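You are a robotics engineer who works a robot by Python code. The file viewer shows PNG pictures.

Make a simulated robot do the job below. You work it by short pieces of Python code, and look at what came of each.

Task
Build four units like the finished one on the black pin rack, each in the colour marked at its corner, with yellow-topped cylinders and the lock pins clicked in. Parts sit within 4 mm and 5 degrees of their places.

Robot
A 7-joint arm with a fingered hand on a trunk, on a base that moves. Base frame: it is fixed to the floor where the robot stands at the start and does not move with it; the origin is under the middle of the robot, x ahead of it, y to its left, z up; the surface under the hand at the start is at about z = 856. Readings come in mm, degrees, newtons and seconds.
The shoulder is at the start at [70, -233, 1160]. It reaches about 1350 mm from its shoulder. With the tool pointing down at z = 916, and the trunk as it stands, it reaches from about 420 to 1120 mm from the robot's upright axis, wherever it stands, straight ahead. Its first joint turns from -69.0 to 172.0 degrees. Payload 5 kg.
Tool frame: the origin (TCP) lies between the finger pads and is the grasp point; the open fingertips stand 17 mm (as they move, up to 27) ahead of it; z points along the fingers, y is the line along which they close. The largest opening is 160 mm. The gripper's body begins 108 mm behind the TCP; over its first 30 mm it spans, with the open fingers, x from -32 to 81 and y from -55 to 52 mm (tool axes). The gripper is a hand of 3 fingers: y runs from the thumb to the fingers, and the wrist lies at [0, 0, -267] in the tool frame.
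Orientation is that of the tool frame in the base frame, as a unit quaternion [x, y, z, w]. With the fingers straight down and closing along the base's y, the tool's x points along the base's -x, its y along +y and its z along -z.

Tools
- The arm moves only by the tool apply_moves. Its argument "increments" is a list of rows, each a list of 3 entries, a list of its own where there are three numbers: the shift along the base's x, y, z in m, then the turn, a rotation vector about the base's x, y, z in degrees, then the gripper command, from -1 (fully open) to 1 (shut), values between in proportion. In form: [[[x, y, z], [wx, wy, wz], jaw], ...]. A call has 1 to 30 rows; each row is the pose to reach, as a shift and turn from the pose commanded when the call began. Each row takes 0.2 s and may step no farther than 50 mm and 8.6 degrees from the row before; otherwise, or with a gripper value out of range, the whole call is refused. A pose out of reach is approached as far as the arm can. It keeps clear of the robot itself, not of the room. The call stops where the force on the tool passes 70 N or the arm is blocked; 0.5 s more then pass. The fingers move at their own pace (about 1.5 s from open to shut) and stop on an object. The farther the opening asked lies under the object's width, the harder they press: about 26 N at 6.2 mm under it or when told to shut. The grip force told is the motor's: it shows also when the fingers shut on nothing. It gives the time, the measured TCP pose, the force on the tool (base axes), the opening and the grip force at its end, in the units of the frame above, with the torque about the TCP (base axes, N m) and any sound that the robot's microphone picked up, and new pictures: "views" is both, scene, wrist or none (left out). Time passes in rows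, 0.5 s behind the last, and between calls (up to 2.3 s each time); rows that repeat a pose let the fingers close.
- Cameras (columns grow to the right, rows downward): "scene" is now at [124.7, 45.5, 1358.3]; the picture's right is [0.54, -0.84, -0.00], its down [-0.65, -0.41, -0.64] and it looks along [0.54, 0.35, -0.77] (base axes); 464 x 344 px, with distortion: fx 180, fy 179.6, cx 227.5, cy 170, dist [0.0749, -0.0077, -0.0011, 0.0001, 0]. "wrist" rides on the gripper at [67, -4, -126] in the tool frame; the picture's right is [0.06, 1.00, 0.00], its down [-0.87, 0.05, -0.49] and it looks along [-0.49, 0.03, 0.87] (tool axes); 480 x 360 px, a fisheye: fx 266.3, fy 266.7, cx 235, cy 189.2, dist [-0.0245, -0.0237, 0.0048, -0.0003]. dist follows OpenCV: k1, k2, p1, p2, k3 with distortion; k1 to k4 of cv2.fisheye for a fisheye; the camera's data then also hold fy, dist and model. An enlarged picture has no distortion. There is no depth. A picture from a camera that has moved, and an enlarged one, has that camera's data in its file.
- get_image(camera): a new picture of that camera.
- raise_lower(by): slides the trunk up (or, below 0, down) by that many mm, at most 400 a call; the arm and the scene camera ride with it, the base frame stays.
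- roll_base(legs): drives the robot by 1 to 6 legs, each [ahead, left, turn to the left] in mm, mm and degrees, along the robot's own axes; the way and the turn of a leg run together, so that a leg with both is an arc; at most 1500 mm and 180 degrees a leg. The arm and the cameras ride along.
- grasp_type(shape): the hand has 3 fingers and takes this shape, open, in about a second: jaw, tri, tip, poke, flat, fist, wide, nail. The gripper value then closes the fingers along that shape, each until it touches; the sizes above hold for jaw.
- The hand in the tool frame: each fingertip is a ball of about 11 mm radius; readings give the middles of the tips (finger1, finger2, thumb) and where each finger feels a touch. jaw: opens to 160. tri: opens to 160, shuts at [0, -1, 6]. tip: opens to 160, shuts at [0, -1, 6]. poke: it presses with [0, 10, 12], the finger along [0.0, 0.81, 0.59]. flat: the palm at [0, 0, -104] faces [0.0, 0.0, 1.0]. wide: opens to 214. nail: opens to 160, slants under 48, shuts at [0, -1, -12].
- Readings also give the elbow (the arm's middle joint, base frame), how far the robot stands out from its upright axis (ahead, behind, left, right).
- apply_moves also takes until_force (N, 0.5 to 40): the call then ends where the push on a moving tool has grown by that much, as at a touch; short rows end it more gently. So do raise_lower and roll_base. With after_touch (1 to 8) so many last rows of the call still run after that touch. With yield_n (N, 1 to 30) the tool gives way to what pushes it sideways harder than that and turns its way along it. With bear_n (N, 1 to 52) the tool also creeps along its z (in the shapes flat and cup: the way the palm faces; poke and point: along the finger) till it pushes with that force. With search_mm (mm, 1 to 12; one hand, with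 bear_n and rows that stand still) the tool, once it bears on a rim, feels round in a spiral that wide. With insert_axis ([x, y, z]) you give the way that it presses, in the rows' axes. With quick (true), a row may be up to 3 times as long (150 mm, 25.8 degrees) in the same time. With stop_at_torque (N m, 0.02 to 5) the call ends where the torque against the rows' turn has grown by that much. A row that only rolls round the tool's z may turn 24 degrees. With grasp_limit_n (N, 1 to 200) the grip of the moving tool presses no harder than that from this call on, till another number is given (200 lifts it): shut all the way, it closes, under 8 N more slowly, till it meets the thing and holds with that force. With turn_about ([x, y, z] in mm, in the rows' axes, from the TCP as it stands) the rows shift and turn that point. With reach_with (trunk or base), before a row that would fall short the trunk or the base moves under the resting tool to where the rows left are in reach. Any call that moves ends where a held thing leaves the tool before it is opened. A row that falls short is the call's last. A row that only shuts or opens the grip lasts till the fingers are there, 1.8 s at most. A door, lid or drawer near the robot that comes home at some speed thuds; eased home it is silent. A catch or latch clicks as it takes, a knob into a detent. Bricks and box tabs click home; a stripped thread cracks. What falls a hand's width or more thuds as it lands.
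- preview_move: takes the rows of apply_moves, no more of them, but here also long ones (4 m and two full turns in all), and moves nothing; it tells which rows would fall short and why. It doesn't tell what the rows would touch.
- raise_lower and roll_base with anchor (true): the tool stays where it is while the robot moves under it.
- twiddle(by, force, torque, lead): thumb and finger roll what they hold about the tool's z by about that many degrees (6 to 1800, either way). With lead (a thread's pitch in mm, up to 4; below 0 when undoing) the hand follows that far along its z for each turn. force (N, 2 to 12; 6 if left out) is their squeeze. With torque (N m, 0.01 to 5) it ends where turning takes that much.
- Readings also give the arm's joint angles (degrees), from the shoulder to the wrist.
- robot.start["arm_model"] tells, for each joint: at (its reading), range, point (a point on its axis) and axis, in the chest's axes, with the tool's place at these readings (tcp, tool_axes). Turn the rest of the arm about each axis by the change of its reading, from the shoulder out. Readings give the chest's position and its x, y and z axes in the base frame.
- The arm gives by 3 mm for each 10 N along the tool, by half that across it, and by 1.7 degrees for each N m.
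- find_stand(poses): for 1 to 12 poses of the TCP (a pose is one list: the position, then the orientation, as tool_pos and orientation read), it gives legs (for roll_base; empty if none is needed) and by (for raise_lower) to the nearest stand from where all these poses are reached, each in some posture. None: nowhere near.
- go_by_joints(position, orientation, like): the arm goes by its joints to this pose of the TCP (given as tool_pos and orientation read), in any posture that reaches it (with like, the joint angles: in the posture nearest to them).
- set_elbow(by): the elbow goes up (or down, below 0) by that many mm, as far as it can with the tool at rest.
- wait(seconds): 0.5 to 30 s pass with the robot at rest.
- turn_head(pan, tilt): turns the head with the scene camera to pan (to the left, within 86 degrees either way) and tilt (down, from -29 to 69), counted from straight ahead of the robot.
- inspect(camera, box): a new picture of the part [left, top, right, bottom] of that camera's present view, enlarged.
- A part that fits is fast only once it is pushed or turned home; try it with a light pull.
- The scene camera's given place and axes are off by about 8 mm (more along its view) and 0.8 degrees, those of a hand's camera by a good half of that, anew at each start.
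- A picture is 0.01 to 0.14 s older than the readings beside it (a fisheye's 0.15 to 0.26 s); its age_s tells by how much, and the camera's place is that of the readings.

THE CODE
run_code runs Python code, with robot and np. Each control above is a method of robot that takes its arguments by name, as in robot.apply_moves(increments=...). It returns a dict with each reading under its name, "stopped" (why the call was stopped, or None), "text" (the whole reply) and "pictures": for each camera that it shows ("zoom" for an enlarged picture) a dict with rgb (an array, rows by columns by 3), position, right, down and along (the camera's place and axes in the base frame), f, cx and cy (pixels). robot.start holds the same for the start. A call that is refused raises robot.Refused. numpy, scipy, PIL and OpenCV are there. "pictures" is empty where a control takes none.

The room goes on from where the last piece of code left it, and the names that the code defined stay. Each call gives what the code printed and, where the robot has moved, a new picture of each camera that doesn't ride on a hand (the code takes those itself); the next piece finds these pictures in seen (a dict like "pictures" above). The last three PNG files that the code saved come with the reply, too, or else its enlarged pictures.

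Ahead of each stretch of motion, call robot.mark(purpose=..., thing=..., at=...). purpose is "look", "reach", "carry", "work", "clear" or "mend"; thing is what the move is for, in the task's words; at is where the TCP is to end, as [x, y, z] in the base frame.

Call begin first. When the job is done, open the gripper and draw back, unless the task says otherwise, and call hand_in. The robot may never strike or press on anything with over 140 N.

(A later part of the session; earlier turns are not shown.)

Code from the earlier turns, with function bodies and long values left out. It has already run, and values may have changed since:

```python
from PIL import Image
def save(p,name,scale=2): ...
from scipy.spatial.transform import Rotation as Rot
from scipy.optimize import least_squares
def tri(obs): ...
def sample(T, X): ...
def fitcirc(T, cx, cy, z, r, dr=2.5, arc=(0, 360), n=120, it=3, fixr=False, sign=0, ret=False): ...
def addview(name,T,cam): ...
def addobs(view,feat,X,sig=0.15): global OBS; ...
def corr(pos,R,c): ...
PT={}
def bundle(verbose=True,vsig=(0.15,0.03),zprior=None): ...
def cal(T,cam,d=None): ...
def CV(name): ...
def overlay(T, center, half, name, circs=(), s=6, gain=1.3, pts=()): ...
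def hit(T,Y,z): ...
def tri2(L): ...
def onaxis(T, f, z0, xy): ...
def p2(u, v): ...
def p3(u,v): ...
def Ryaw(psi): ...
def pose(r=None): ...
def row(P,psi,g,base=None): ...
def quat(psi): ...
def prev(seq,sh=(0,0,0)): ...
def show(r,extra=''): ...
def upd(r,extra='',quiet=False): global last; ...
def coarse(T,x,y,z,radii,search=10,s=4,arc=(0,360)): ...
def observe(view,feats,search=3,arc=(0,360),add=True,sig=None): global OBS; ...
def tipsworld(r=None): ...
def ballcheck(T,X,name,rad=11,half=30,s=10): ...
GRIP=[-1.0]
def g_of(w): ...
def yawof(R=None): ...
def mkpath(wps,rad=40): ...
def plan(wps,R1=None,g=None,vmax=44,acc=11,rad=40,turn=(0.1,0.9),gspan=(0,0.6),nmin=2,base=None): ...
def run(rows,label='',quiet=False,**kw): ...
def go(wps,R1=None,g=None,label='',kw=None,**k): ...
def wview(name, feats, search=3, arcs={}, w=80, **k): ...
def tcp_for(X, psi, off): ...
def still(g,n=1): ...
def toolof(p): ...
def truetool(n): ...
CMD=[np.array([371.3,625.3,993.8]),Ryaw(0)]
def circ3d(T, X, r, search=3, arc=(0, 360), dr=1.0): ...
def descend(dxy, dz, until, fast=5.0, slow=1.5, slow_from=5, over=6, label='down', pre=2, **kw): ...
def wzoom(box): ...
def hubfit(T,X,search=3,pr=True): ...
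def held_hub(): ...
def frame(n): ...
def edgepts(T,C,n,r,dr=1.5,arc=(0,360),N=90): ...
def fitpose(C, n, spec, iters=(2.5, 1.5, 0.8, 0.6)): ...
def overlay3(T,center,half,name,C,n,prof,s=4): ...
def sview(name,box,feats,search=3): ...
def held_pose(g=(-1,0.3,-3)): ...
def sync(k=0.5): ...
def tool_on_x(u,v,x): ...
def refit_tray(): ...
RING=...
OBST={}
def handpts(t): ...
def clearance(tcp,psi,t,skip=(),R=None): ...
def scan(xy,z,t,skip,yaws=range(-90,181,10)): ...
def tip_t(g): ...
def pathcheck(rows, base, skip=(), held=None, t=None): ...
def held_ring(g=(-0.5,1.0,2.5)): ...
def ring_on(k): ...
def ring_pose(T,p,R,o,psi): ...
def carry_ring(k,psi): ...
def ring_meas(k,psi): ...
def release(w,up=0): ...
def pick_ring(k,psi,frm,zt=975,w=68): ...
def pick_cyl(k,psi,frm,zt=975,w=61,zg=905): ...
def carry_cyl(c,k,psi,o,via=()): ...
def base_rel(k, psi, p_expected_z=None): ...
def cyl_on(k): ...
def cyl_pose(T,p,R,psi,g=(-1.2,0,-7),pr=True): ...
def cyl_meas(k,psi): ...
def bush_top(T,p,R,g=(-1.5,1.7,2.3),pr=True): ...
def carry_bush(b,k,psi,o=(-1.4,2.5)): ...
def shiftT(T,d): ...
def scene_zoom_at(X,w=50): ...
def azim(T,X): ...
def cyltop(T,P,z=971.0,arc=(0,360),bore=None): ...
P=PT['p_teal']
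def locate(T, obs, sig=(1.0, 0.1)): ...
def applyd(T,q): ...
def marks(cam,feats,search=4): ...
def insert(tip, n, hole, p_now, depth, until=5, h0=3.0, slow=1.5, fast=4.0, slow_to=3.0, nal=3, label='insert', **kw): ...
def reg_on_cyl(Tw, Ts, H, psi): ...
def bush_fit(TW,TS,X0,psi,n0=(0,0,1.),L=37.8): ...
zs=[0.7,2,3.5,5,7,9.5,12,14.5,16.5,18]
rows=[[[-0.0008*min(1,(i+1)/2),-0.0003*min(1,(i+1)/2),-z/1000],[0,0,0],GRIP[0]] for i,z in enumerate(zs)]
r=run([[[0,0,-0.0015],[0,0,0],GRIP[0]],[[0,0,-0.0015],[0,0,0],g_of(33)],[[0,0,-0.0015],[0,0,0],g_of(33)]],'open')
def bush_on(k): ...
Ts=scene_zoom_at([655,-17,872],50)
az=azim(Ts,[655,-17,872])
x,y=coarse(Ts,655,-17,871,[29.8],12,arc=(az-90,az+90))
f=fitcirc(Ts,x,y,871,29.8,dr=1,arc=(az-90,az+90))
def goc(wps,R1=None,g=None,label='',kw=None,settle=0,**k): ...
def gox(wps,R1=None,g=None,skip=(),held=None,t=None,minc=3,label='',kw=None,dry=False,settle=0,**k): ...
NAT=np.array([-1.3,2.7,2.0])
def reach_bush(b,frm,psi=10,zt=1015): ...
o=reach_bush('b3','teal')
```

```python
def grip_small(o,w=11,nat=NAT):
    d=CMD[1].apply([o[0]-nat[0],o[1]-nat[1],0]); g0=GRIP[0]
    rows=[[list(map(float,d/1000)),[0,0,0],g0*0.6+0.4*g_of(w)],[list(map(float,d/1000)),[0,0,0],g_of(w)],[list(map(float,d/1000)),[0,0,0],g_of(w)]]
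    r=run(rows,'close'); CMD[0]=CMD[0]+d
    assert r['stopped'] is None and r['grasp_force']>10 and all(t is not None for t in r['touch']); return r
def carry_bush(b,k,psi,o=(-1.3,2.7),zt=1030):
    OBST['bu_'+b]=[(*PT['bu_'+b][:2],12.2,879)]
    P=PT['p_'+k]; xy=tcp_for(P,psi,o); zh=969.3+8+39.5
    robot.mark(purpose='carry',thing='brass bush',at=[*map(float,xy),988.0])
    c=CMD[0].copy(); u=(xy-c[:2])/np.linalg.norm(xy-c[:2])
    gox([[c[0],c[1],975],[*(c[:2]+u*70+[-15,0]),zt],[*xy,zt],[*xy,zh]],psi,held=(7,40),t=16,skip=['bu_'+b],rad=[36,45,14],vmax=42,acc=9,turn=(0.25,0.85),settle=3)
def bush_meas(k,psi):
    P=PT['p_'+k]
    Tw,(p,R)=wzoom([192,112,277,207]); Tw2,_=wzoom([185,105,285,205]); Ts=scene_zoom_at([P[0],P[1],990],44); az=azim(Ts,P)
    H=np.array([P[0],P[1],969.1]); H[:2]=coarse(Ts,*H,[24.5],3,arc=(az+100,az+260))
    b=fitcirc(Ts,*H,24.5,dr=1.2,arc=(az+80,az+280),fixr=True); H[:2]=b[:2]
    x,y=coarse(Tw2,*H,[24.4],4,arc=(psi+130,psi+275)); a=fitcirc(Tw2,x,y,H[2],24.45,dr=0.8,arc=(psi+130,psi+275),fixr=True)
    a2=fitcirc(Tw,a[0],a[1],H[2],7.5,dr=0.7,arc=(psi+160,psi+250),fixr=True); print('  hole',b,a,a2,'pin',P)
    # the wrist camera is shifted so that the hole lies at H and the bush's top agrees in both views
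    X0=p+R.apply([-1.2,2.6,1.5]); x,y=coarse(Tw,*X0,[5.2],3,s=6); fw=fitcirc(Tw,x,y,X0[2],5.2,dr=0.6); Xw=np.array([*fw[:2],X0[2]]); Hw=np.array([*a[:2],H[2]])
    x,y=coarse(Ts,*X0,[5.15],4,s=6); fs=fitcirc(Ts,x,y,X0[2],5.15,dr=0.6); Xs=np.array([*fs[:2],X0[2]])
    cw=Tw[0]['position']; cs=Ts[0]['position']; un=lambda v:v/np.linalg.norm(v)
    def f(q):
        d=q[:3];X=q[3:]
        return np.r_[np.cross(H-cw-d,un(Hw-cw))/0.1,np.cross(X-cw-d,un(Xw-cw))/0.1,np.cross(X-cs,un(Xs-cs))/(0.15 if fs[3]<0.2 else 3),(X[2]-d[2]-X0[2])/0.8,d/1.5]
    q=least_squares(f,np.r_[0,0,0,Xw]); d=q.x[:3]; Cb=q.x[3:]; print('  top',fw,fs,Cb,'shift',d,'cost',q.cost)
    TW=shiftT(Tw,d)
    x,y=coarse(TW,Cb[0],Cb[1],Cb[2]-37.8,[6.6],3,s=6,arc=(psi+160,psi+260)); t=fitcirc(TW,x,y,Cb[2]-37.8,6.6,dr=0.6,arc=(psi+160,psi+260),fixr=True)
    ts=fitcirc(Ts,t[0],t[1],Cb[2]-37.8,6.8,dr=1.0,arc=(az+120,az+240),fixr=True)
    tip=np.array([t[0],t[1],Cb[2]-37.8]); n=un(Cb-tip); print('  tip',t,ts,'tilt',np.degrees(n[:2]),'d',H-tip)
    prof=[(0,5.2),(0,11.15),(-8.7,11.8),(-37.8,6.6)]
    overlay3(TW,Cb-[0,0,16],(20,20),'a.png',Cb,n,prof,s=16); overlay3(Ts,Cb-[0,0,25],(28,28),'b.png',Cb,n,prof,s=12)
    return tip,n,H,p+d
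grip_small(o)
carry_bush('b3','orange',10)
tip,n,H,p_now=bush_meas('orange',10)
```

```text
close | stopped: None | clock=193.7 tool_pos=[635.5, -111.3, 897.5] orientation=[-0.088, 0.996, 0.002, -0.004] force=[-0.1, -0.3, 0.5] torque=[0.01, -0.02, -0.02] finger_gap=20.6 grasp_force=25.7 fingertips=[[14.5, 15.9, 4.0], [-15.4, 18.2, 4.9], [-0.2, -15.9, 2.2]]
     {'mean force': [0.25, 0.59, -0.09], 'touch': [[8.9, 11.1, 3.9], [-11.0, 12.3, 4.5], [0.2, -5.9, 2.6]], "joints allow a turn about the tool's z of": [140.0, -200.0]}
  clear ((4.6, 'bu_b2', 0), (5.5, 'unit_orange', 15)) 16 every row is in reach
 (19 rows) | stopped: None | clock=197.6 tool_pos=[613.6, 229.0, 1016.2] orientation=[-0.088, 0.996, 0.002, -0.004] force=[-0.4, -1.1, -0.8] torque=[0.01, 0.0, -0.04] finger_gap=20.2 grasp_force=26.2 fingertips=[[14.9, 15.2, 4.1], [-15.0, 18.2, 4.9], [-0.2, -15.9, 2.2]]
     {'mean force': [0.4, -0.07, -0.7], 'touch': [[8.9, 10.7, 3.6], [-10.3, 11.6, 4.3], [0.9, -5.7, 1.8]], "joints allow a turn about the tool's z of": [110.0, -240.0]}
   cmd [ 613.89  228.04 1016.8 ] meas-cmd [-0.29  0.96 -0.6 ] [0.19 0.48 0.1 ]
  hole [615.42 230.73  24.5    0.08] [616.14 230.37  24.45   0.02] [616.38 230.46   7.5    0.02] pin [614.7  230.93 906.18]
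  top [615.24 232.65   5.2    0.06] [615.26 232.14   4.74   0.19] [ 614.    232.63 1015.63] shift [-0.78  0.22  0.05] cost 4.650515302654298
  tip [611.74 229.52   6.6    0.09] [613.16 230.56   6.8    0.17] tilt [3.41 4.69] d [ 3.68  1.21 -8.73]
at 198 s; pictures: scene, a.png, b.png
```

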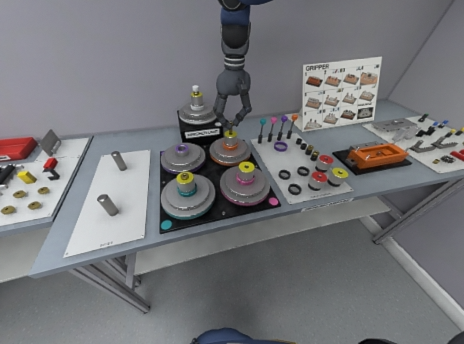

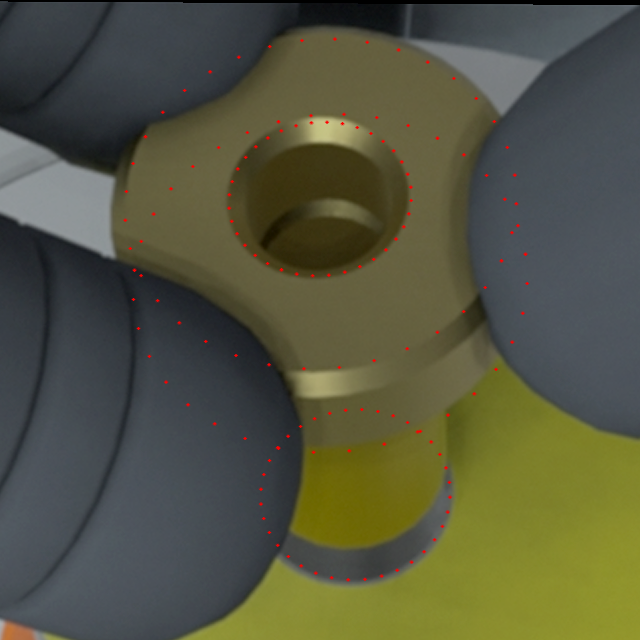

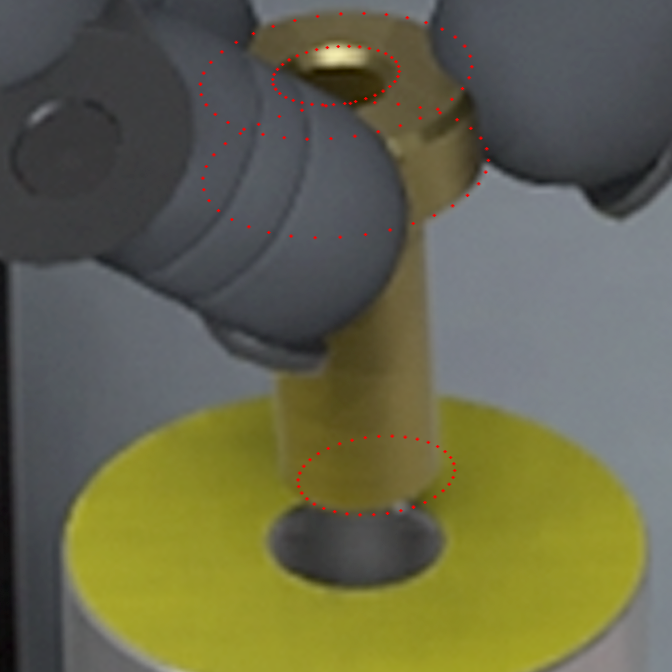

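```python
def satT(T):
    out=[]
    for q in T:
        a=q['rgb'].astype(np.float32); s=np.clip(((a[...,0]+a[...,1])/2-a[...,2])/(a.mean(2)+20)*200,0,255)
        out.append(dict(q,rgb=np.repeat(s[...,None],3,2).astype(np.uint8)))
    return out
def signed_search(T,X,r,arc,search=4,sign=-1):
    a=np.radians(np.linspace(*arc,40)); o=np.arange(-search,search+.01,0.15); DX,DY=np.meshgrid(o,o,indexing='ij')
    def val(rr):
        Pn=np.stack([X[0]+DX.ravel()[:,None]+rr*np.cos(a),X[1]+DY.ravel()[:,None]+rr*np.sin(a),np.full((DX.size,len(a)),X[2])],-1)
        return sample(T,Pn)[...,0].astype(float)
    sc=np.sqrt(np.clip(sign*(val(r+0.25)-val(r-0.25)),0,None)).sum(1); i=sc.argmax(); return X[0]+DX.ravel()[i],X[1]+DY.ravel()[i]
def bush_meas(k,psi):
    P=PT['p_'+k]
    Tw,(p,R)=wzoom([192,112,277,207]); Tw2,_=wzoom([185,105,285,205]); Ts=scene_zoom_at([P[0],P[1],990],44); az=azim(Ts,P)
    H=np.array([P[0],P[1],969.1]); H[:2]=coarse(Ts,*H,[24.5],3,arc=(az+100,az+260))
    b=fitcirc(Ts,*H,24.5,dr=1.2,arc=(az+80,az+280),fixr=True); H[:2]=b[:2]
    x,y=coarse(Tw2,*H,[24.4],4,arc=(psi+130,psi+275)); a=fitcirc(Tw2,x,y,H[2],24.45,dr=0.8,arc=(psi+130,psi+275),fixr=True)
    print('  hole',b,a,'pin',P)
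    X0=p+R.apply([-1.2,2.6,1.0]); x,y=coarse(Tw,*X0,[5.2],3,s=6); fw=fitcirc(Tw,x,y,X0[2],5.2,dr=0.6); Xw=np.array([*fw[:2],X0[2]]); Hw=np.array([*a[:2],H[2]])
    x,y=coarse(Ts,*X0,[5.15],4,s=6); fs=fitcirc(Ts,x,y,X0[2],5.15,dr=0.6); Xs=np.array([*fs[:2],X0[2]])
    cw=Tw[0]['position']; cs=Ts[0]['position']; un=lambda v:v/np.linalg.norm(v)
    good=fs[3]<0.15 and abs(fs[2]-5.13)<0.15
    zs=cw[2]+(X0[2]-cw[2])*5.2/fw[2]
    def f(q):
        d=q[:3];X=q[3:]
        return np.r_[np.cross(H-cw-d,un(Hw-cw))/0.1,np.cross(X-cw-d,un(Xw-cw))/0.1,np.cross(X-cs,un(Xs-cs))/(0.15 if good else 1.5),(X[2]-d[2]-0.5*(X0[2]+zs))/0.8,d/1.5]
    q=least_squares(f,np.r_[0,0,0,Xw]); d=q.x[:3]; Cb=q.x[3:]; print('  top',fw,fs,Cb,'shift',d,'cost',q.cost)
    TW=shiftT(Tw,d); X=Cb-[0,0,37.8]
    x,y=signed_search(satT(TW),X,6.6,(psi+165,psi+250)); t=fitcirc(satT(TW),x,y,X[2],6.6,dr=0.5,arc=(psi+160,psi+255),fixr=True,sign=-1)
    x,y=signed_search(satT(Ts),X,6.8,(az+140,az+220)); ts=fitcirc(satT(Ts),x,y,X[2],6.8,dr=0.6,arc=(az+135,az+225),fixr=True,sign=-1)
    tip=np.array([t[0],t[1],X[2]]); n=un(Cb-tip); print('  tip',t,ts,'tilt',np.degrees(n[:2]),'d',H-tip)
    prof=[(0,5.2),(0,11.15),(-8.7,11.8),(-37.8,6.6)]
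    overlay3(TW,Cb-[0,0,16],(20,20),'a.png',Cb,n,prof,s=16); overlay3(Ts,Cb-[0,0,25],(28,28),'b.png',Cb,n,prof,s=12)
    return tip,n,H,p+d
tip,n,H,p_now=bush_meas('orange',10)
```

```text
hole [615.42 230.72  24.5    0.08] [616.14 230.37  24.45   0.02] pin [614.7  230.93 906.18]
  top [614.98 232.58   5.17   0.05] [614.43 232.25   4.7    0.21] [ 614.38  232.96 1015.1 ] shift [-0.72  0.35  0.02] cost 0.27472658708269704
  tip [614.4  230.73   6.6    0.01] [614.08 231.26   6.8    0.1 ] tilt [-0.04  3.37] d [ 1.02 -0.01 -8.2 ]
at 198 s; pictures: a.png, b.png
```

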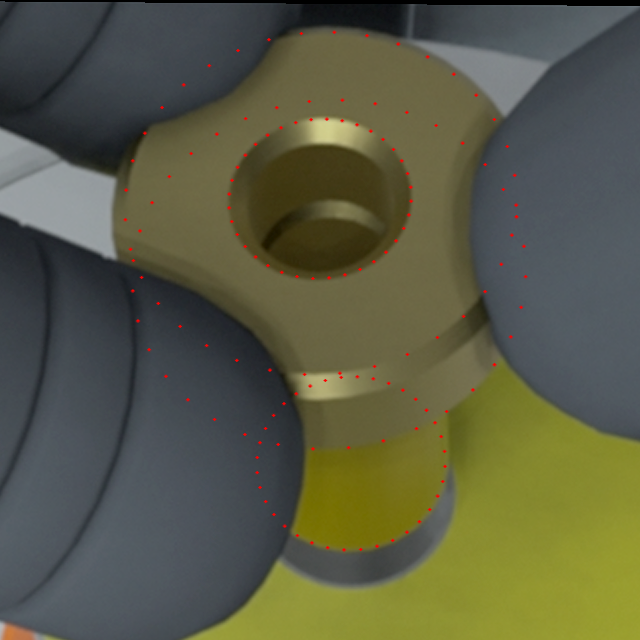

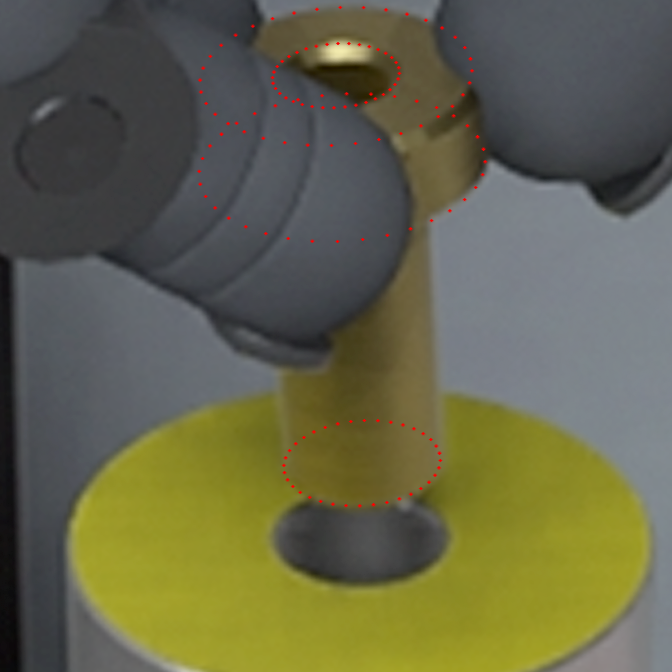

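```python
def drop_bush(k):
    P=PT['p_'+k]
    robot.mark(purpose='clear',thing='brass bush',at=[float(P[0]),float(P[1]),1020.0])
    r=run(still(g_of(33)),'open'); sync()
    Ts=scene_zoom_at([P[0],P[1],985],40); Image.fromarray(Ts[0]['rgb']).resize((928,696)).save('a.png'); bush_on(k)
r=insert(tip,n,H,p_now,20.5,until=9)
if r['stopped'] is None: drop_bush('orange')
else:
    Ts=scene_zoom_at([H[0],H[1],985],40); Image.fromarray(Ts[0]['rgb']).resize((928,696)).save('a.png')
```

```text
insert (12) | stopped: None | clock=200.3 tool_pos=[617.2, 226.0, 989.3] orientation=[-0.089, 0.996, 0.031, 0.003] force=[-1.4, 0.1, -0.1] torque=[0.01, 0.02, -0.01] finger_gap=19.7 grasp_force=26.1 fingertips=[[14.8, 15.9, 4.5], [-15.0, 18.2, 4.9], [-0.2, -15.9, 2.2]]
     {'touch': [[9.5, 11.5, 4.5], [-9.4, 11.8, 4.5], [0.7, -6.2, 1.2]], "joints allow a turn about the tool's z of": [110.0, -240.0]}
   left to go 1.6485257771649913
open | stopped: None | clock=201.8 tool_pos=[615.4, 226.3, 987.5] orientation=[-0.089, 0.996, 0.031, 0.003] force=[0.4, 0.3, 0.3] torque=[-0.03, 0.01, 0.0] finger_gap=33.5 grasp_force=0.0 fingertips=[[15.1, 25.9, 6.0], [-15.7, 27.4, 5.6], [-0.2, -27.9, 4.9]]
     {'mean force': [-0.12, 0.14, -0.13], "joints allow a turn about the tool's z of": [110.0, -240.0]}
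at 202 s; pictures: scene, a.png
```

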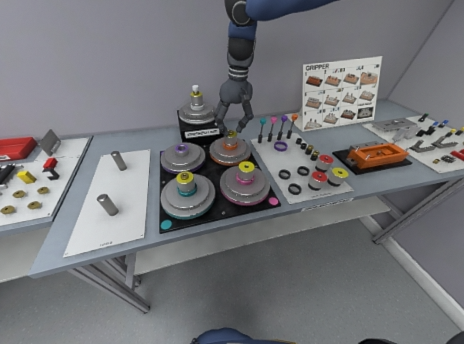

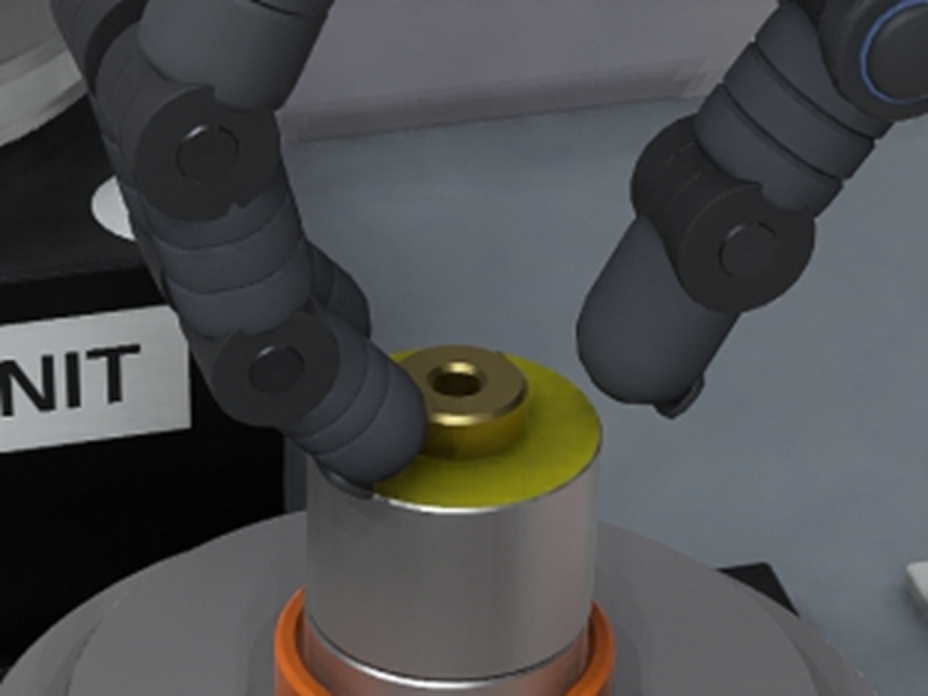

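```python
print('purple',scan(RING['purple'],874.5,45,['ring_purple'],range(-40,61,5)))
print('y4',scan(PT['c_y4'][:2],904,41,['c_y4'],range(45,76,5)))
```

```text
purple -40:-23 -35:-18 -30:-13 -25:-7 -20:-3 -15:2 -10:6 -5:8 0:12 5:17 10:22 15:20 20:17 25:11 30:5 35:0 40:-4 45:-6 50:-7 55:-5 60:-8
y4 45:-0 50:3 55:7 60:10 65:7 70:3 75:-0
at 202 s; pictures: none, as the robot has not moved
```

```python
k='purple'; psi=10
xy=tcp_for(RING[k],psi,(-0.7,0.8))
robot.mark(purpose='reach',thing='purple ring',at=[*map(float,xy),874.5])
gox([[CMD[0][0],CMD[0][1],1014],[xy[0]-14,xy[1]+10,1005],[*xy,940],[*xy,882]],psi,g_of(70),skip=['unit_orange','ring_purple'],rad=[20,55,20],vmax=42,acc=10,turn=(0.1,0.6),gspan=(0.1,0.5))
T,(p,R)=wzoom([170,100,295,225]); x,y=coarse(T,*RING[k],871.3,[25.6,29.8],4); f=fitcirc(T,x,y,871.3,29.8,dr=0.9); print(f,p)
w=robot.get_image(camera='wrist')['pictures']['wrist']; save(w,'a.png')
```

```text
clear ((22.4, 'pin_teal', 10), (1000000000.0, None, None)) 13 every row is in reach
 (13 rows) | stopped: None | clock=204.9 tool_pos=[650.6, -8.7, 882.6] orientation=[-0.088, 0.996, 0.003, -0.005] force=[0.5, -0.8, -0.4] torque=[0.05, -0.01, 0.0] finger_gap=70.0 grasp_force=0.0 fingertips=[[15.3, 44.5, 6.8], [-15.0, 45.0, 5.9], [-0.4, -47.1, 4.3]]
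     {"joints allow a turn about the tool's z of": [130.0, -220.0]}
   cmd [650.55  -8.52 882.  ] meas-cmd [ 0.05 -0.18  0.6 ] [0.29 0.6  0.1 ]
[651.49  -6.87  30.17   0.07] [649.93  -9.2  882.71]
at 205 s; pictures: scene, a.png
```

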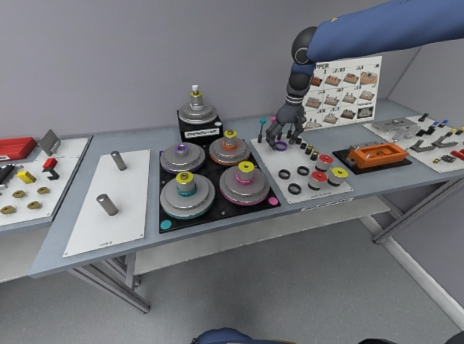

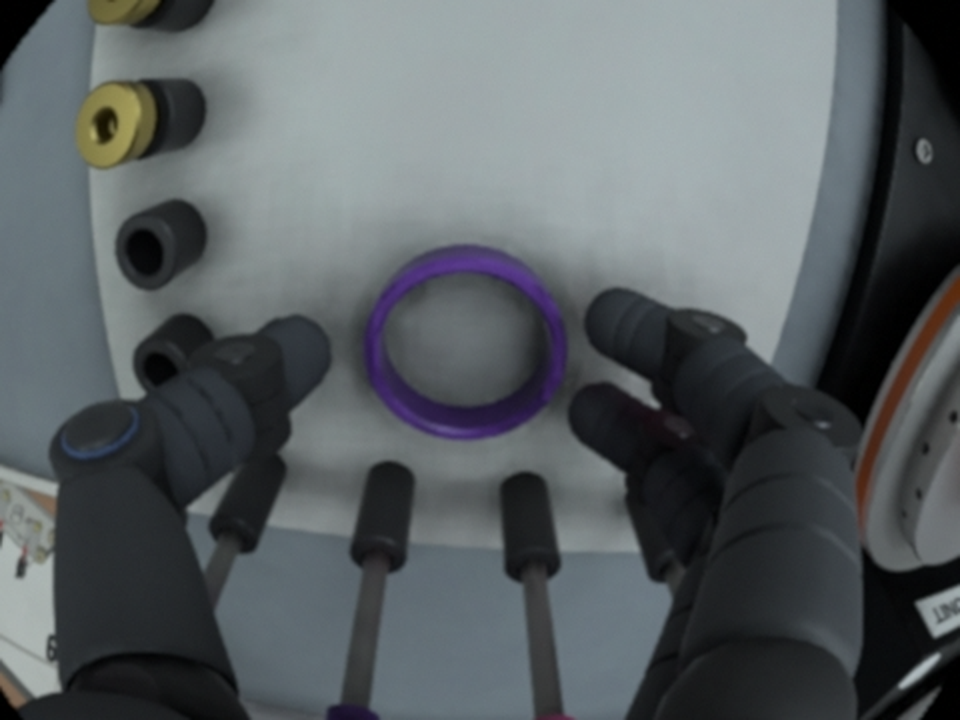

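```python
def sync(k=0.5):
    p,R=pose(); CMD[0]=CMD[0]+k*(p-CMD[0]); CMD[1]=Rot.from_rotvec(k*(R*CMD[1].inv()).as_rotvec())*CMD[1]
def ring_meas(k,psi):
    T,(p,R)=wzoom([170,112,295,237]); P=PT['p_'+k]
    C,n=ring_pose(T,p,R,(-0.9,0.5,2.0),psi)
    zh=934.6; c=T[0]['position']
    x,y=coarse(T,P[0],P[1],zh,[16.75,23.4],4,arc=(psi-90,psi+90))
    f1=fitcirc(T,x,y,zh,23.4,dr=0.8,arc=(psi-90,psi+90)); f2=fitcirc(T,x,y,zh,16.75,dr=0.8,arc=(psi-120,psi+120))
    s=0.5*(23.37/f1[2]+16.8/f2[2]); s=1+(s-1)*0.6; Hh=c+(np.array([*f2[:2],zh])-c)*s
    B=C-15*n; d=Hh[:2]-B[:2]; print('  hub',f1,f2,Hh,'d',d,'by readings',P[:2]-(CMD[0]+B-p)[:2])
    overlay3(T,C,(40,40),'a.png',C,n,[(0,29.8),(-13.7,25.55),(-14.5,30)],s=9)
    return d,B[2]-(Hh[2]-23.3)
r=descend([0.7,1.1],CMD[0][2]-874.3,2.5,over=3,slow_from=6)
r=run(still(1.0),'shut',grasp_limit_n=14); sync(0.6)
assert all(t is not None for t in r['touch']) and r['grasp_force']>10
OBST.pop('ring_purple'); P=PT['p_purple']; xy=tcp_for(P,10,(-1,0.5))
robot.mark(purpose='carry',thing='purple ring',at=[*map(float,xy),929.0])
c=CMD[0].copy()
gox([[c[0],c[1],950],[c[0]-25,c[1]+70,1015],[xy[0]+3,xy[1]-20,1015],[*xy,985],[*xy,962]],10,held=(30,18),t=37,rad=[35,45,50,12],vmax=42,acc=10,settle=3)
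d,dz=ring_meas('purple',10); print(d,dz)
```

```text
down | stopped: stopped in row 8: the force on the tool changed by as much as was asked; the commanded pose now lies on the row's line, as far along as the tool got | clock=206.9 tool_pos=[650.7, -7.1, 874.3] orientation=[-0.088, 0.996, 0.002, -0.003] force=[0.7, -0.5, -1.2] torque=[-0.01, -0.04, 0.0] finger_gap=70.1 grasp_force=0.1 fingertips=[[15.3, 44.5, 6.8], [-15.6, 46.1, 5.5], [-0.4, -47.1, 4.3]]
     {"joints allow a turn about the tool's z of": [130.0, -220.0], 'stopped in row 8': "the force on the tool changed by as much as was asked; the commanded pose now lies on the row's line, as far along as the tool got"}
shut | stopped: None | clock=208.0 tool_pos=[650.6, -7.0, 874.6] orientation=[-0.088, 0.996, 0.002, -0.003] force=[-1.0, -0.1, 0.3] torque=[0.05, 0.01, 0.0] finger_gap=52.6 grasp_force=13.7 fingertips=[[15.3, 36.0, 6.5], [-14.9, 36.6, 5.6], [0.0, -39.0, 4.6]]
     {'mean force': [-0.27, -0.16, -0.14], 'touch': [[11.1, 28.1, 5.9], [-15.2, 31.4, 12.7], [-0.4, -27.7, 4.6]], "joints allow a turn about the tool's z of": [130.0, -220.0]}
  clear ((13.3, 'unit_purple', 17), (8.0, 'unit_purple', 17)) 18 every row is in reach
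 (21 rows) | stopped: None | clock=212.4 tool_pos=[586.1, 423.2, 960.8] orientation=[-0.087, 0.996, 0.001, 0.0] force=[-0.3, 0.6, -0.2] torque=[-0.02, -0.03, -0.02] finger_gap=50.3 grasp_force=14.1 fingertips=[[15.3, 36.0, 6.5], [-15.2, 35.7, 6.1], [0.2, -36.3, 5.5]]
     {'mean force': [0.09, 0.03, -0.43], 'touch': [[11.2, 27.8, 6.4], [-11.1, 28.7, 6.2], [0.2, -26.6, 4.7]], "joints allow a turn about the tool's z of": [90.0, -270.0]}
   cmd [586.32 422.44 962.  ] meas-cmd [-0.22  0.76 -1.2 ] [ 0.11  0.01 -0.02]
  ring [587.64 423.57 958.66] tilt [0.69 0.8 ] [29.87 26.65 25.55 30.  ] 0.006 tool [-1.44  0.64  2.05]
  hub [588.38 424.21  23.53   0.01] [588.17 424.2   16.88   0.05] [587.93 424.16 935.13] d [0.48 0.79] by readings [-0.13 -0.31]
[0.48 0.79] 31.836826251536422
at 212 s; pictures: scene, a.png
```

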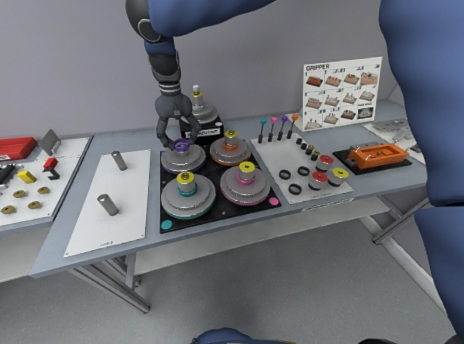

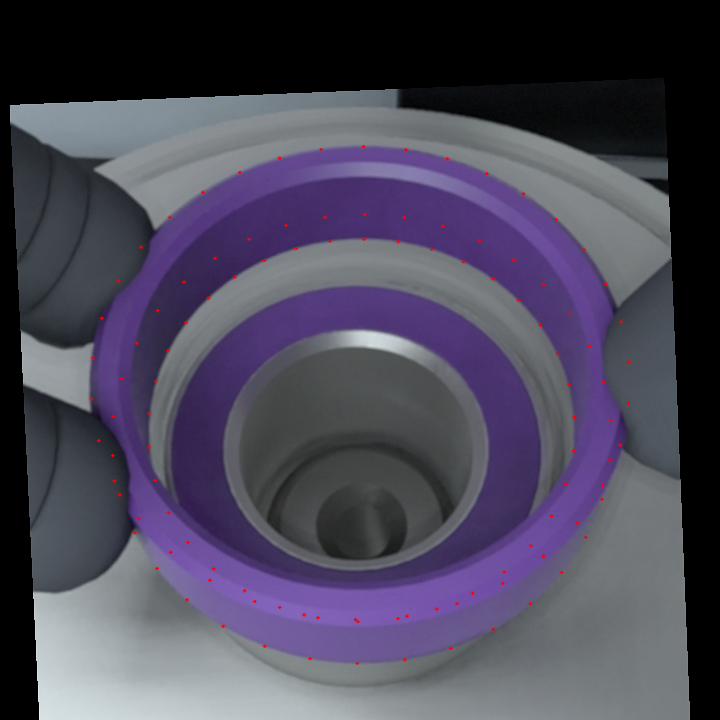

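```python
r=descend(d,dz,5,over=3,slow_from=4); sync()
assert r['tool_pos'][2]<932
ring_on('purple')
robot.mark(purpose='clear',thing='purple ring',at=[587,424,1010.0])
release(68,2)
psi=60; xy=tcp_for(PT['c_y4'],psi,(-1.3,0.3)); zg=PT['c_y4'][2]-5
robot.mark(purpose='reach',thing='yellow-topped cylinder',at=[*map(float,xy),float(zg)])
gox([[CMD[0][0],CMD[0][1],1012],[500,120,1012],[*xy,985],[*xy,zg]],psi,g_of(61),skip=['unit_purple','c_y4'],rad=[40,80,42],vmax=42,acc=10,turn=(0.15,0.75),gspan=(0.15,0.6))
r=run(still(1.0),'shut',grasp_limit_n=200); sync(0.4)
w=robot.get_image(camera='wrist')['pictures']['wrist']; save(w,'a.png')
T,(p,R)=wzoom([170,118,290,238]); C,n=cyl_pose(T,p,R,psi); o=R.inv().apply(C-p)
```

```text
down | stopped: stopped in row 10: the force on the tool changed by as much as was asked; the commanded pose now lies on the row's line, as far along as the tool got | clock=215.2 tool_pos=[586.9, 422.6, 928.1] orientation=[-0.087, 0.996, 0.001, 0.0] force=[0.0, -0.3, 0.6] torque=[0.01, 0.0, 0.01] finger_gap=50.8 grasp_force=14.5 fingertips=[[14.8, 34.4, 5.4], [-15.2, 35.7, 6.1], [0.2, -36.3, 5.5]]
     {'touch': [[10.6, 27.4, 5.9], [-11.6, 30.0, 6.7], [0.2, -27.2, 5.0]], "joints allow a turn about the tool's z of": [90.0, -260.0], 'stopped in row 10': "the force on the tool changed by as much as was asked; the commanded pose now lies on the row's line, as far along as the tool got"}
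  open None 66.6 0.0 None [0.5, -0.2, 0.0]
  clear ((11.4, 'c_r2', 21), (1000000000.0, None, None)) 22 every row is in reach
 (22 rows) | stopped: None | clock=220.9 tool_pos=[420.1, -134.3, 905.3] orientation=[-0.498, 0.867, 0.001, 0.001] force=[-0.5, -0.1, -0.6] torque=[-0.01, 0.0, -0.01] finger_gap=61.7 grasp_force=0.1 fingertips=[[15.5, 41.0, 5.7], [-14.8, 41.1, 6.1], [0.6, -43.4, 5.3]]
     {"joints allow a turn about the tool's z of": [180.0, -160.0]}
   cmd [ 421.8  -134.51  904.2 ] meas-cmd [-1.7   0.21  1.1 ] [ 0.16 -0.04 -0.25]
shut | stopped: None | clock=222.2 tool_pos=[420.2, -134.1, 905.1] orientation=[-0.498, 0.867, 0.001, 0.001] force=[0.8, -0.3, -0.4] torque=[0.02, 0.04, 0.0] finger_gap=41.9 grasp_force=25.7 fingertips=[[15.1, 28.3, 5.9], [-14.5, 30.4, 5.8], [0.1, -34.5, 5.2]]
     {'mean force': [-0.14, 0.21, 0.2], 'touch': [[9.9, 21.0, 6.7], [-11.8, 23.8, 6.1], [-2.1, -25.6, 5.0]], "joints allow a turn about the tool's z of": [180.0, -160.0]}
  cyl [ 422.2  -133.56  910.12] tilt [0.26 0.15] [24.45  7.54 24.6 ] 0.031 tool [-2.58 -1.37 -5.94]
at 222 s; pictures: scene, a.png
```

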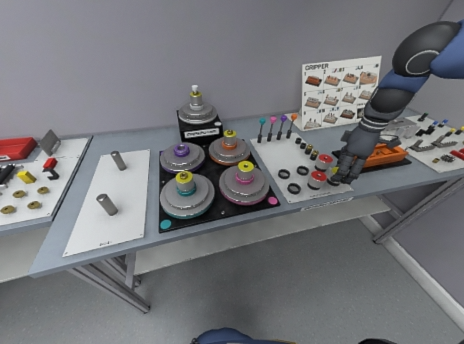

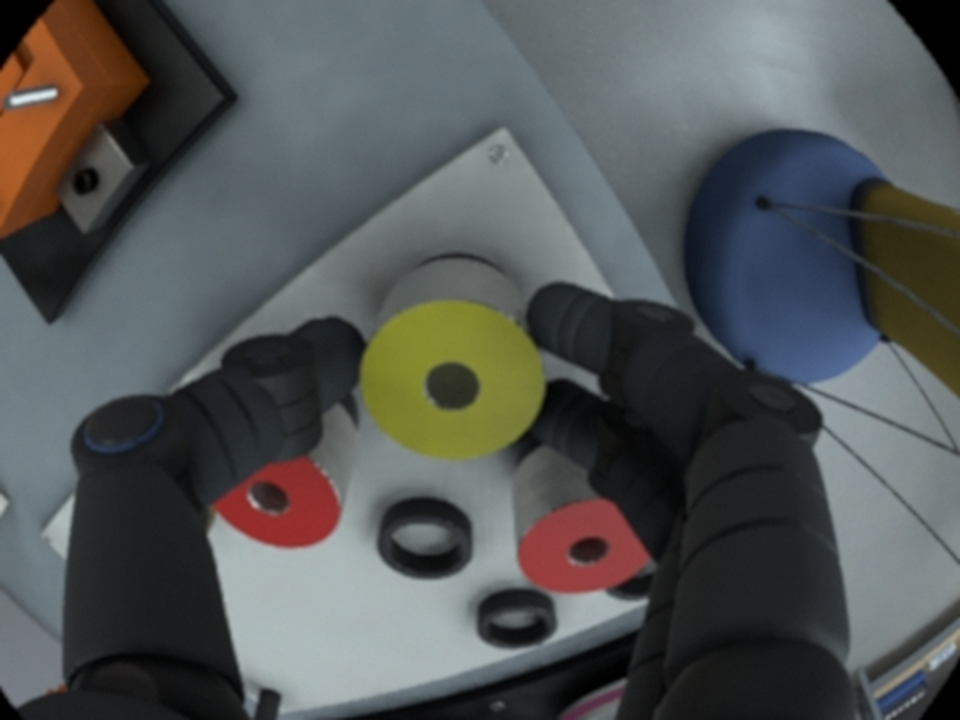

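```python
OBST.pop('c_y4'); OBST['socket_y4']=[(*PT['c_y4'][:2],21,875)]
o=np.array([-2.3,0.2,-6]); xy=tcp_for([587.5,423.7],10,o); dep=53.3+o[2]; zh=934.8+9+dep
robot.mark(purpose='carry',thing='yellow-topped cylinder',at=[*map(float,xy),float(zh-27)])
c=CMD[0].copy()
gox([[c[0],c[1],1000],[490,100,1036],[xy[0]-8,xy[1]-25,1030],[*xy,1005],[*xy,zh]],10,held=(24.7,dep),t=31,rad=[40,80,40,8],vmax=42,acc=9,turn=(0.25,0.85),settle=3)
d,dz=cyl_meas('purple',10); print(d,dz)
w=robot.get_image(camera='wrist')['pictures']['wrist']; save(w,'a.png')
```

```text
clear ((13.4, 'c_r1', 0), (-16.1, 'socket_y4', 0)) 22 every row is in reach
Traceback (most recent call last):
  File "code97", line 6, in <module>
    gox([[c[0],c[1],1000],[490,100,1036],[xy[0]-8,xy[1]-25,1030],[*xy,1005],[*xy,zh]],10,held=(24.7,dep),t=31,rad=[40,80,40,8],vmax=42,acc=9,turn=(0.25,0.85),settle=3)
    ~~~^^^^^^^^^^^^^^^^^^^^^^^^^^^^^^^^^^^^^^^^^^^^^^^^^^^^^^^^^^^^^^^^^^^^^^^^^^^^^^^^^^^^^^^^^^^^^^^^^^^^^^^^^^^^^^^^^^^^^^^^^^^^^^^^^^^^^^^^^^^^^^^^^^^^^^^^^^^^^^^^
  File "code89", line 20, in gox
    assert c[0][0]>=minc and c[1][0]>=minc and pv.startswith('every'),'not clear'
           ^^^^^^^^^^^^^^^^^^^^^^^^^^^^^^^^^^^^^^^^^^^^^^^^^^^^^^^^^^
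AssertionError: not clear
at 222 s; pictures: scene
```

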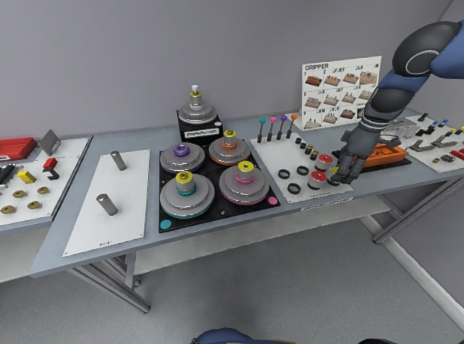

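```python
gox([[c[0],c[1],1000],[490,100,1036],[xy[0]-8,xy[1]-25,1030],[*xy,1005],[*xy,zh]],10,held=(24.7,dep),t=31,skip=['socket_y4'],rad=[40,80,40,8],vmax=42,acc=9,turn=(0.25,0.85),settle=3)
d,dz=cyl_meas('purple',10); print(d,dz)
w=robot.get_image(camera='wrist')['pictures']['wrist']; save(w,'a.png')
```

```text
clear ((13.4, 'c_r1', 0), (7.8, 'unit_purple', 21)) 22 every row is in reach
 (25 rows) | stopped: None | clock=227.4 tool_pos=[587.7, 423.0, 989.5] orientation=[-0.088, 0.996, 0.0, 0.001] force=[0.9, -0.7, -1.5] torque=[0.0, 0.0, 0.01] finger_gap=39.8 grasp_force=26.0 fingertips=[[15.3, 27.2, 5.7], [-14.1, 30.9, 6.2], [0.4, -32.9, 4.3]]
     {'mean force': [0.27, 0.12, -2.02], 'touch': [[10.1, 19.1, 6.1], [-11.7, 22.4, 6.0], [-0.7, -24.8, 5.6]], "joints allow a turn about the tool's z of": [100.0, -260.0]}
   cmd [585.27 423.1  991.1 ] meas-cmd [ 2.43 -0.1  -1.6 ] [ 0.01 -0.11  0.1 ]
  cyl [589.41 422.77 995.96] tilt [0.44 0.86] [24.45  7.47 24.6 ] 0.035 tool [-3.1  -0.95 -6.66]
  rim [587.17 424.51  86.45   0.02] [586.26 424.32 897.95] hub [585.57 424.26  23.3    0.08] spigot [589.01 421.98 942.96] d rim [-2.75  2.35] d hub [-3.44  2.29] by readings [-1.85  1.24]
[-2.84  2.1 ] 22.008762788255467
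at 227 s; pictures: scene, a.png
```

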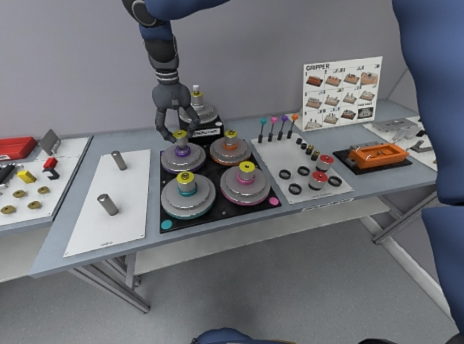

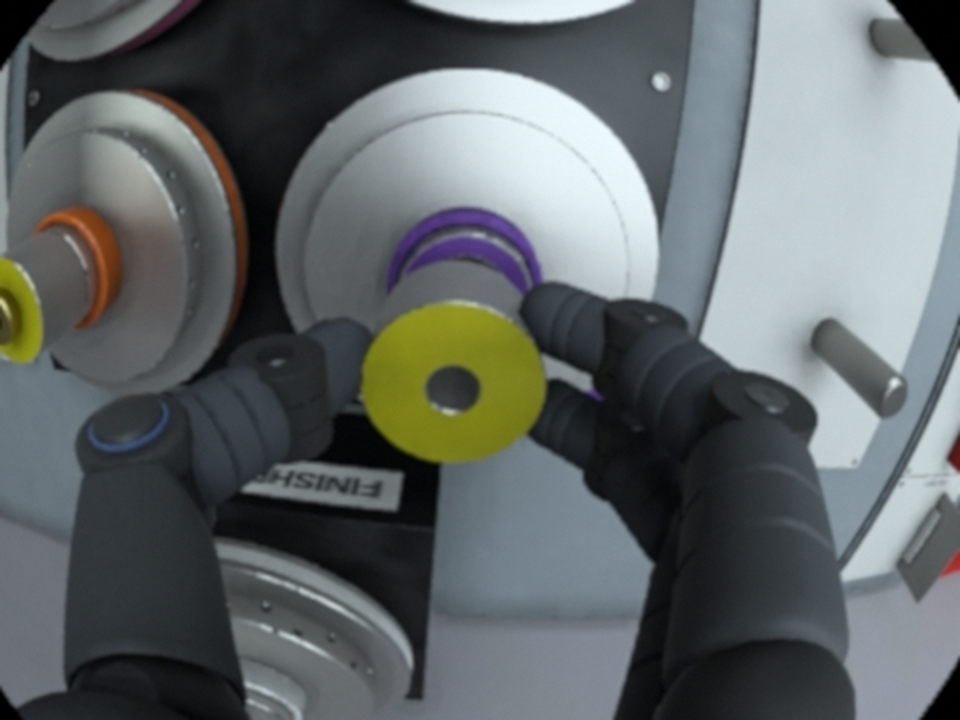

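```python
r=descend([-2.2,2.2],26,8,over=3,slow_from=5,pre=1); sync()
T,(p,R)=wzoom([170,118,290,238]); C,n=cyl_pose(T,p,R,10,g=(-3,-1,-6.6))
Ts=scene_zoom_at([587,424,955],50); Image.fromarray(Ts[0]['rgb']).resize((928,696)).save('a.png')
```

```text
down | stopped: None | clock=229.8 tool_pos=[584.6, 424.4, 964.0] orientation=[-0.088, 0.996, 0.001, 0.001] force=[-0.6, -0.7, 4.8] torque=[0.11, 0.0, 0.0] finger_gap=39.8 grasp_force=25.8 fingertips=[[15.3, 27.2, 5.7], [-14.1, 30.9, 6.2], [0.4, -32.9, 4.3]]
     {'touch': [[10.5, 19.5, 5.4], [-11.8, 23.0, 6.4], [-0.4, -25.2, 3.1]], "joints allow a turn about the tool's z of": [90.0, -270.0]}
  cyl [587.7  422.59 970.2 ] tilt [ 0.48 -0.07] [24.45  7.48 24.6 ] 0.021 tool [-2.97 -1.   -6.96]
at 230 s; pictures: scene, a.png
```

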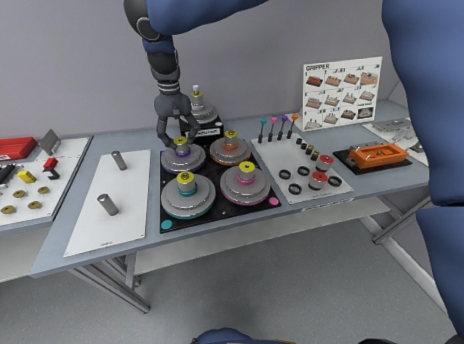

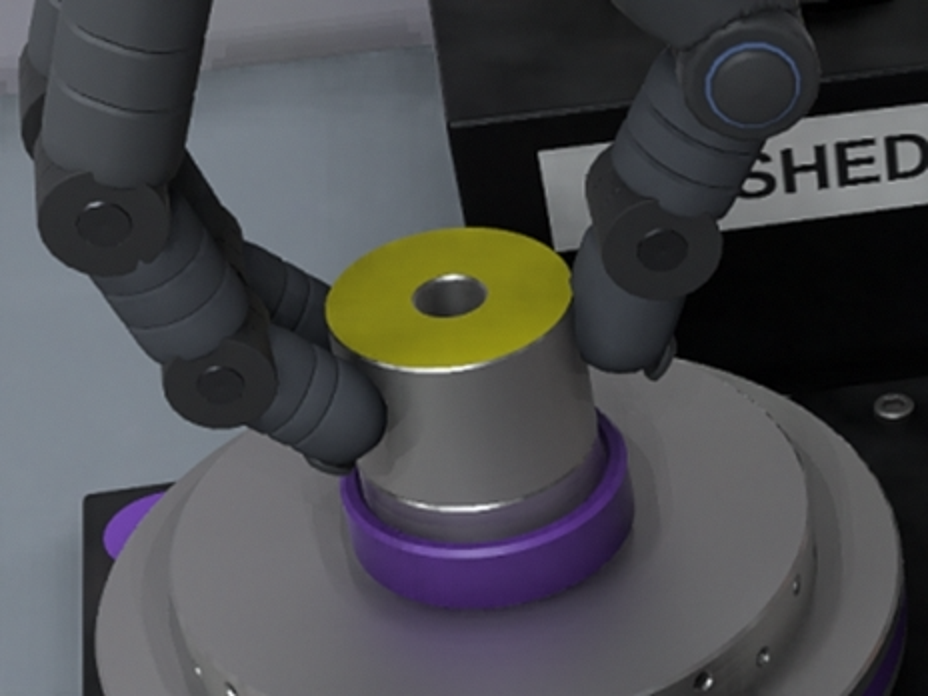

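```python
cyl_on('purple')
robot.mark(purpose='clear',thing='yellow-topped cylinder',at=[585,424,1010.0])
release(61)
NAT=np.array([-1.3,3.1,1.8])
o=reach_bush('b2','purple',zt=1015)
```

```text
open None 60.5 0.0 None [0.2, 0.1, -0.3]
  clear ((10.3, 'bu_b1', 20), (1000000000.0, None, None)) 21 every row is in reach
 (23 rows) | stopped: None | clock=236.6 tool_pos=[595.4, -116.8, 897.3] orientation=[-0.088, 0.996, -0.001, 0.002] force=[0.3, -0.8, 0.1] torque=[-0.01, -0.02, -0.01] finger_gap=34.1 grasp_force=0.1 fingertips=[[15.1, 27.7, 6.2], [-15.2, 26.6, 5.2], [-0.3, -29.0, 5.0]]
     {'mean force': [-0.2, -0.15, -0.26], "joints allow a turn about the tool's z of": [140.0, -210.0]}
   cmd [ 595.71 -116.74  896.75] meas-cmd [-0.31 -0.06  0.55] [-0.09 -0.24  0.1 ]
  bush [ 597.47 -113.14    5.23    0.02] [ 597.63 -112.96   11.36    0.18] tool [-4.01  3.06  1.8 ]
  in tool [-4.01  3.06  1.8 ] by size [-2.67  3.   -0.58]
at 237 s; pictures: scene, b.png
```

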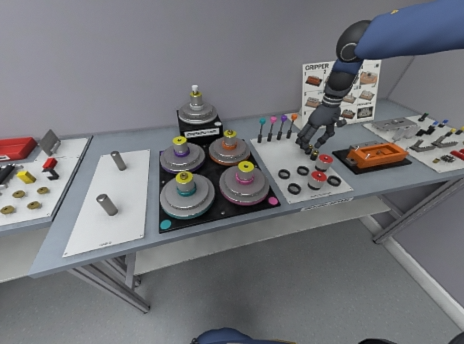

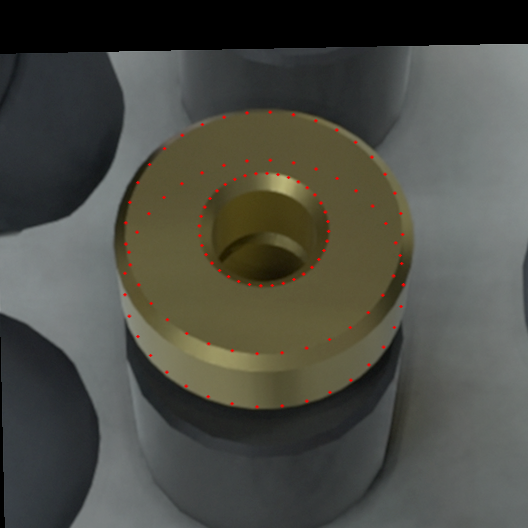

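```python
def grip_small(o,w=12,nat=None):
    nat=NAT if nat is None else nat
    d=CMD[1].apply(np.array(o)-nat); g0=GRIP[0]; D=list(map(float,d/1000))
    rows=[[D,[0,0,0],g0],[D,[0,0,0],g_of(w)],[D,[0,0,0],g_of(w)]]
    r=run(rows,'close',grasp_limit_n=200); CMD[0]=CMD[0]+d
    assert r['stopped'] is None and r['grasp_force']>8 and all(t is not None for t in r['touch']); return r
grip_small([-3.5,3.05,1.0])
carry_bush('b2','purple',10,o=(-1.3,2.2),zt=1032)
tip,n,H,p_now=bush_meas('purple',10)
```

```text
close | stopped: None | clock=238.5 tool_pos=[598.4, -116.2, 897.2] orientation=[-0.088, 0.996, 0.0, 0.001] force=[0.4, 0.7, 0.1] torque=[0.02, 0.02, 0.0] finger_gap=15.4 grasp_force=14.1 fingertips=[[15.2, 17.2, 4.4], [-15.7, 17.7, 5.7], [0.1, -16.9, 3.6]]
     {'mean force': [-0.48, 0.18, 0.17], 'touch': [[9.3, 11.8, 5.5], [-10.5, 10.9, 5.3], [1.0, -7.1, 3.7]], "joints allow a turn about the tool's z of": [140.0, -210.0]}
  clear ((5.7, 'bu_b1', 0), (5.5, 'unit_purple', 19)) 20 every row is in reach
 (23 rows) | stopped: None | clock=243.2 tool_pos=[585.4, 419.8, 1016.2] orientation=[-0.088, 0.996, -0.001, 0.0] force=[-0.1, -0.4, 0.5] torque=[0.01, -0.03, 0.0] finger_gap=15.4 grasp_force=13.4 fingertips=[[15.7, 17.4, 5.5], [-14.4, 16.1, 6.3], [0.4, -15.7, 2.8]]
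     {'mean force': [0.01, 0.03, -0.53], 'touch': [[9.8, 12.1, 5.1], [-10.2, 10.3, 5.2], [0.6, -7.1, 4.1]], "joints allow a turn about the tool's z of": [100.0, -260.0]}
   cmd [ 586.32  420.71 1016.8 ] meas-cmd [-0.92 -0.91 -0.6 ] [-0.11 -0.01  0.1 ]
  hole [586.85 423.47  24.5    0.09] [586.86 423.73  24.45   0.02] pin [587.22 423.1  906.19]
  top [586.12 423.97   5.19   0.04] [587.03 423.27   5.03   0.11] [ 585.89  423.38 1014.27] shift [-0.17 -0.44  0.49] cost 3.9525619720491716
  tip [585.36 421.88   6.6    0.02] [585.1  422.07   6.8    0.1 ] tilt [0.8  2.26] d [ 1.5   1.58 -7.37]
at 243 s; pictures: scene, a.png, b.png
```

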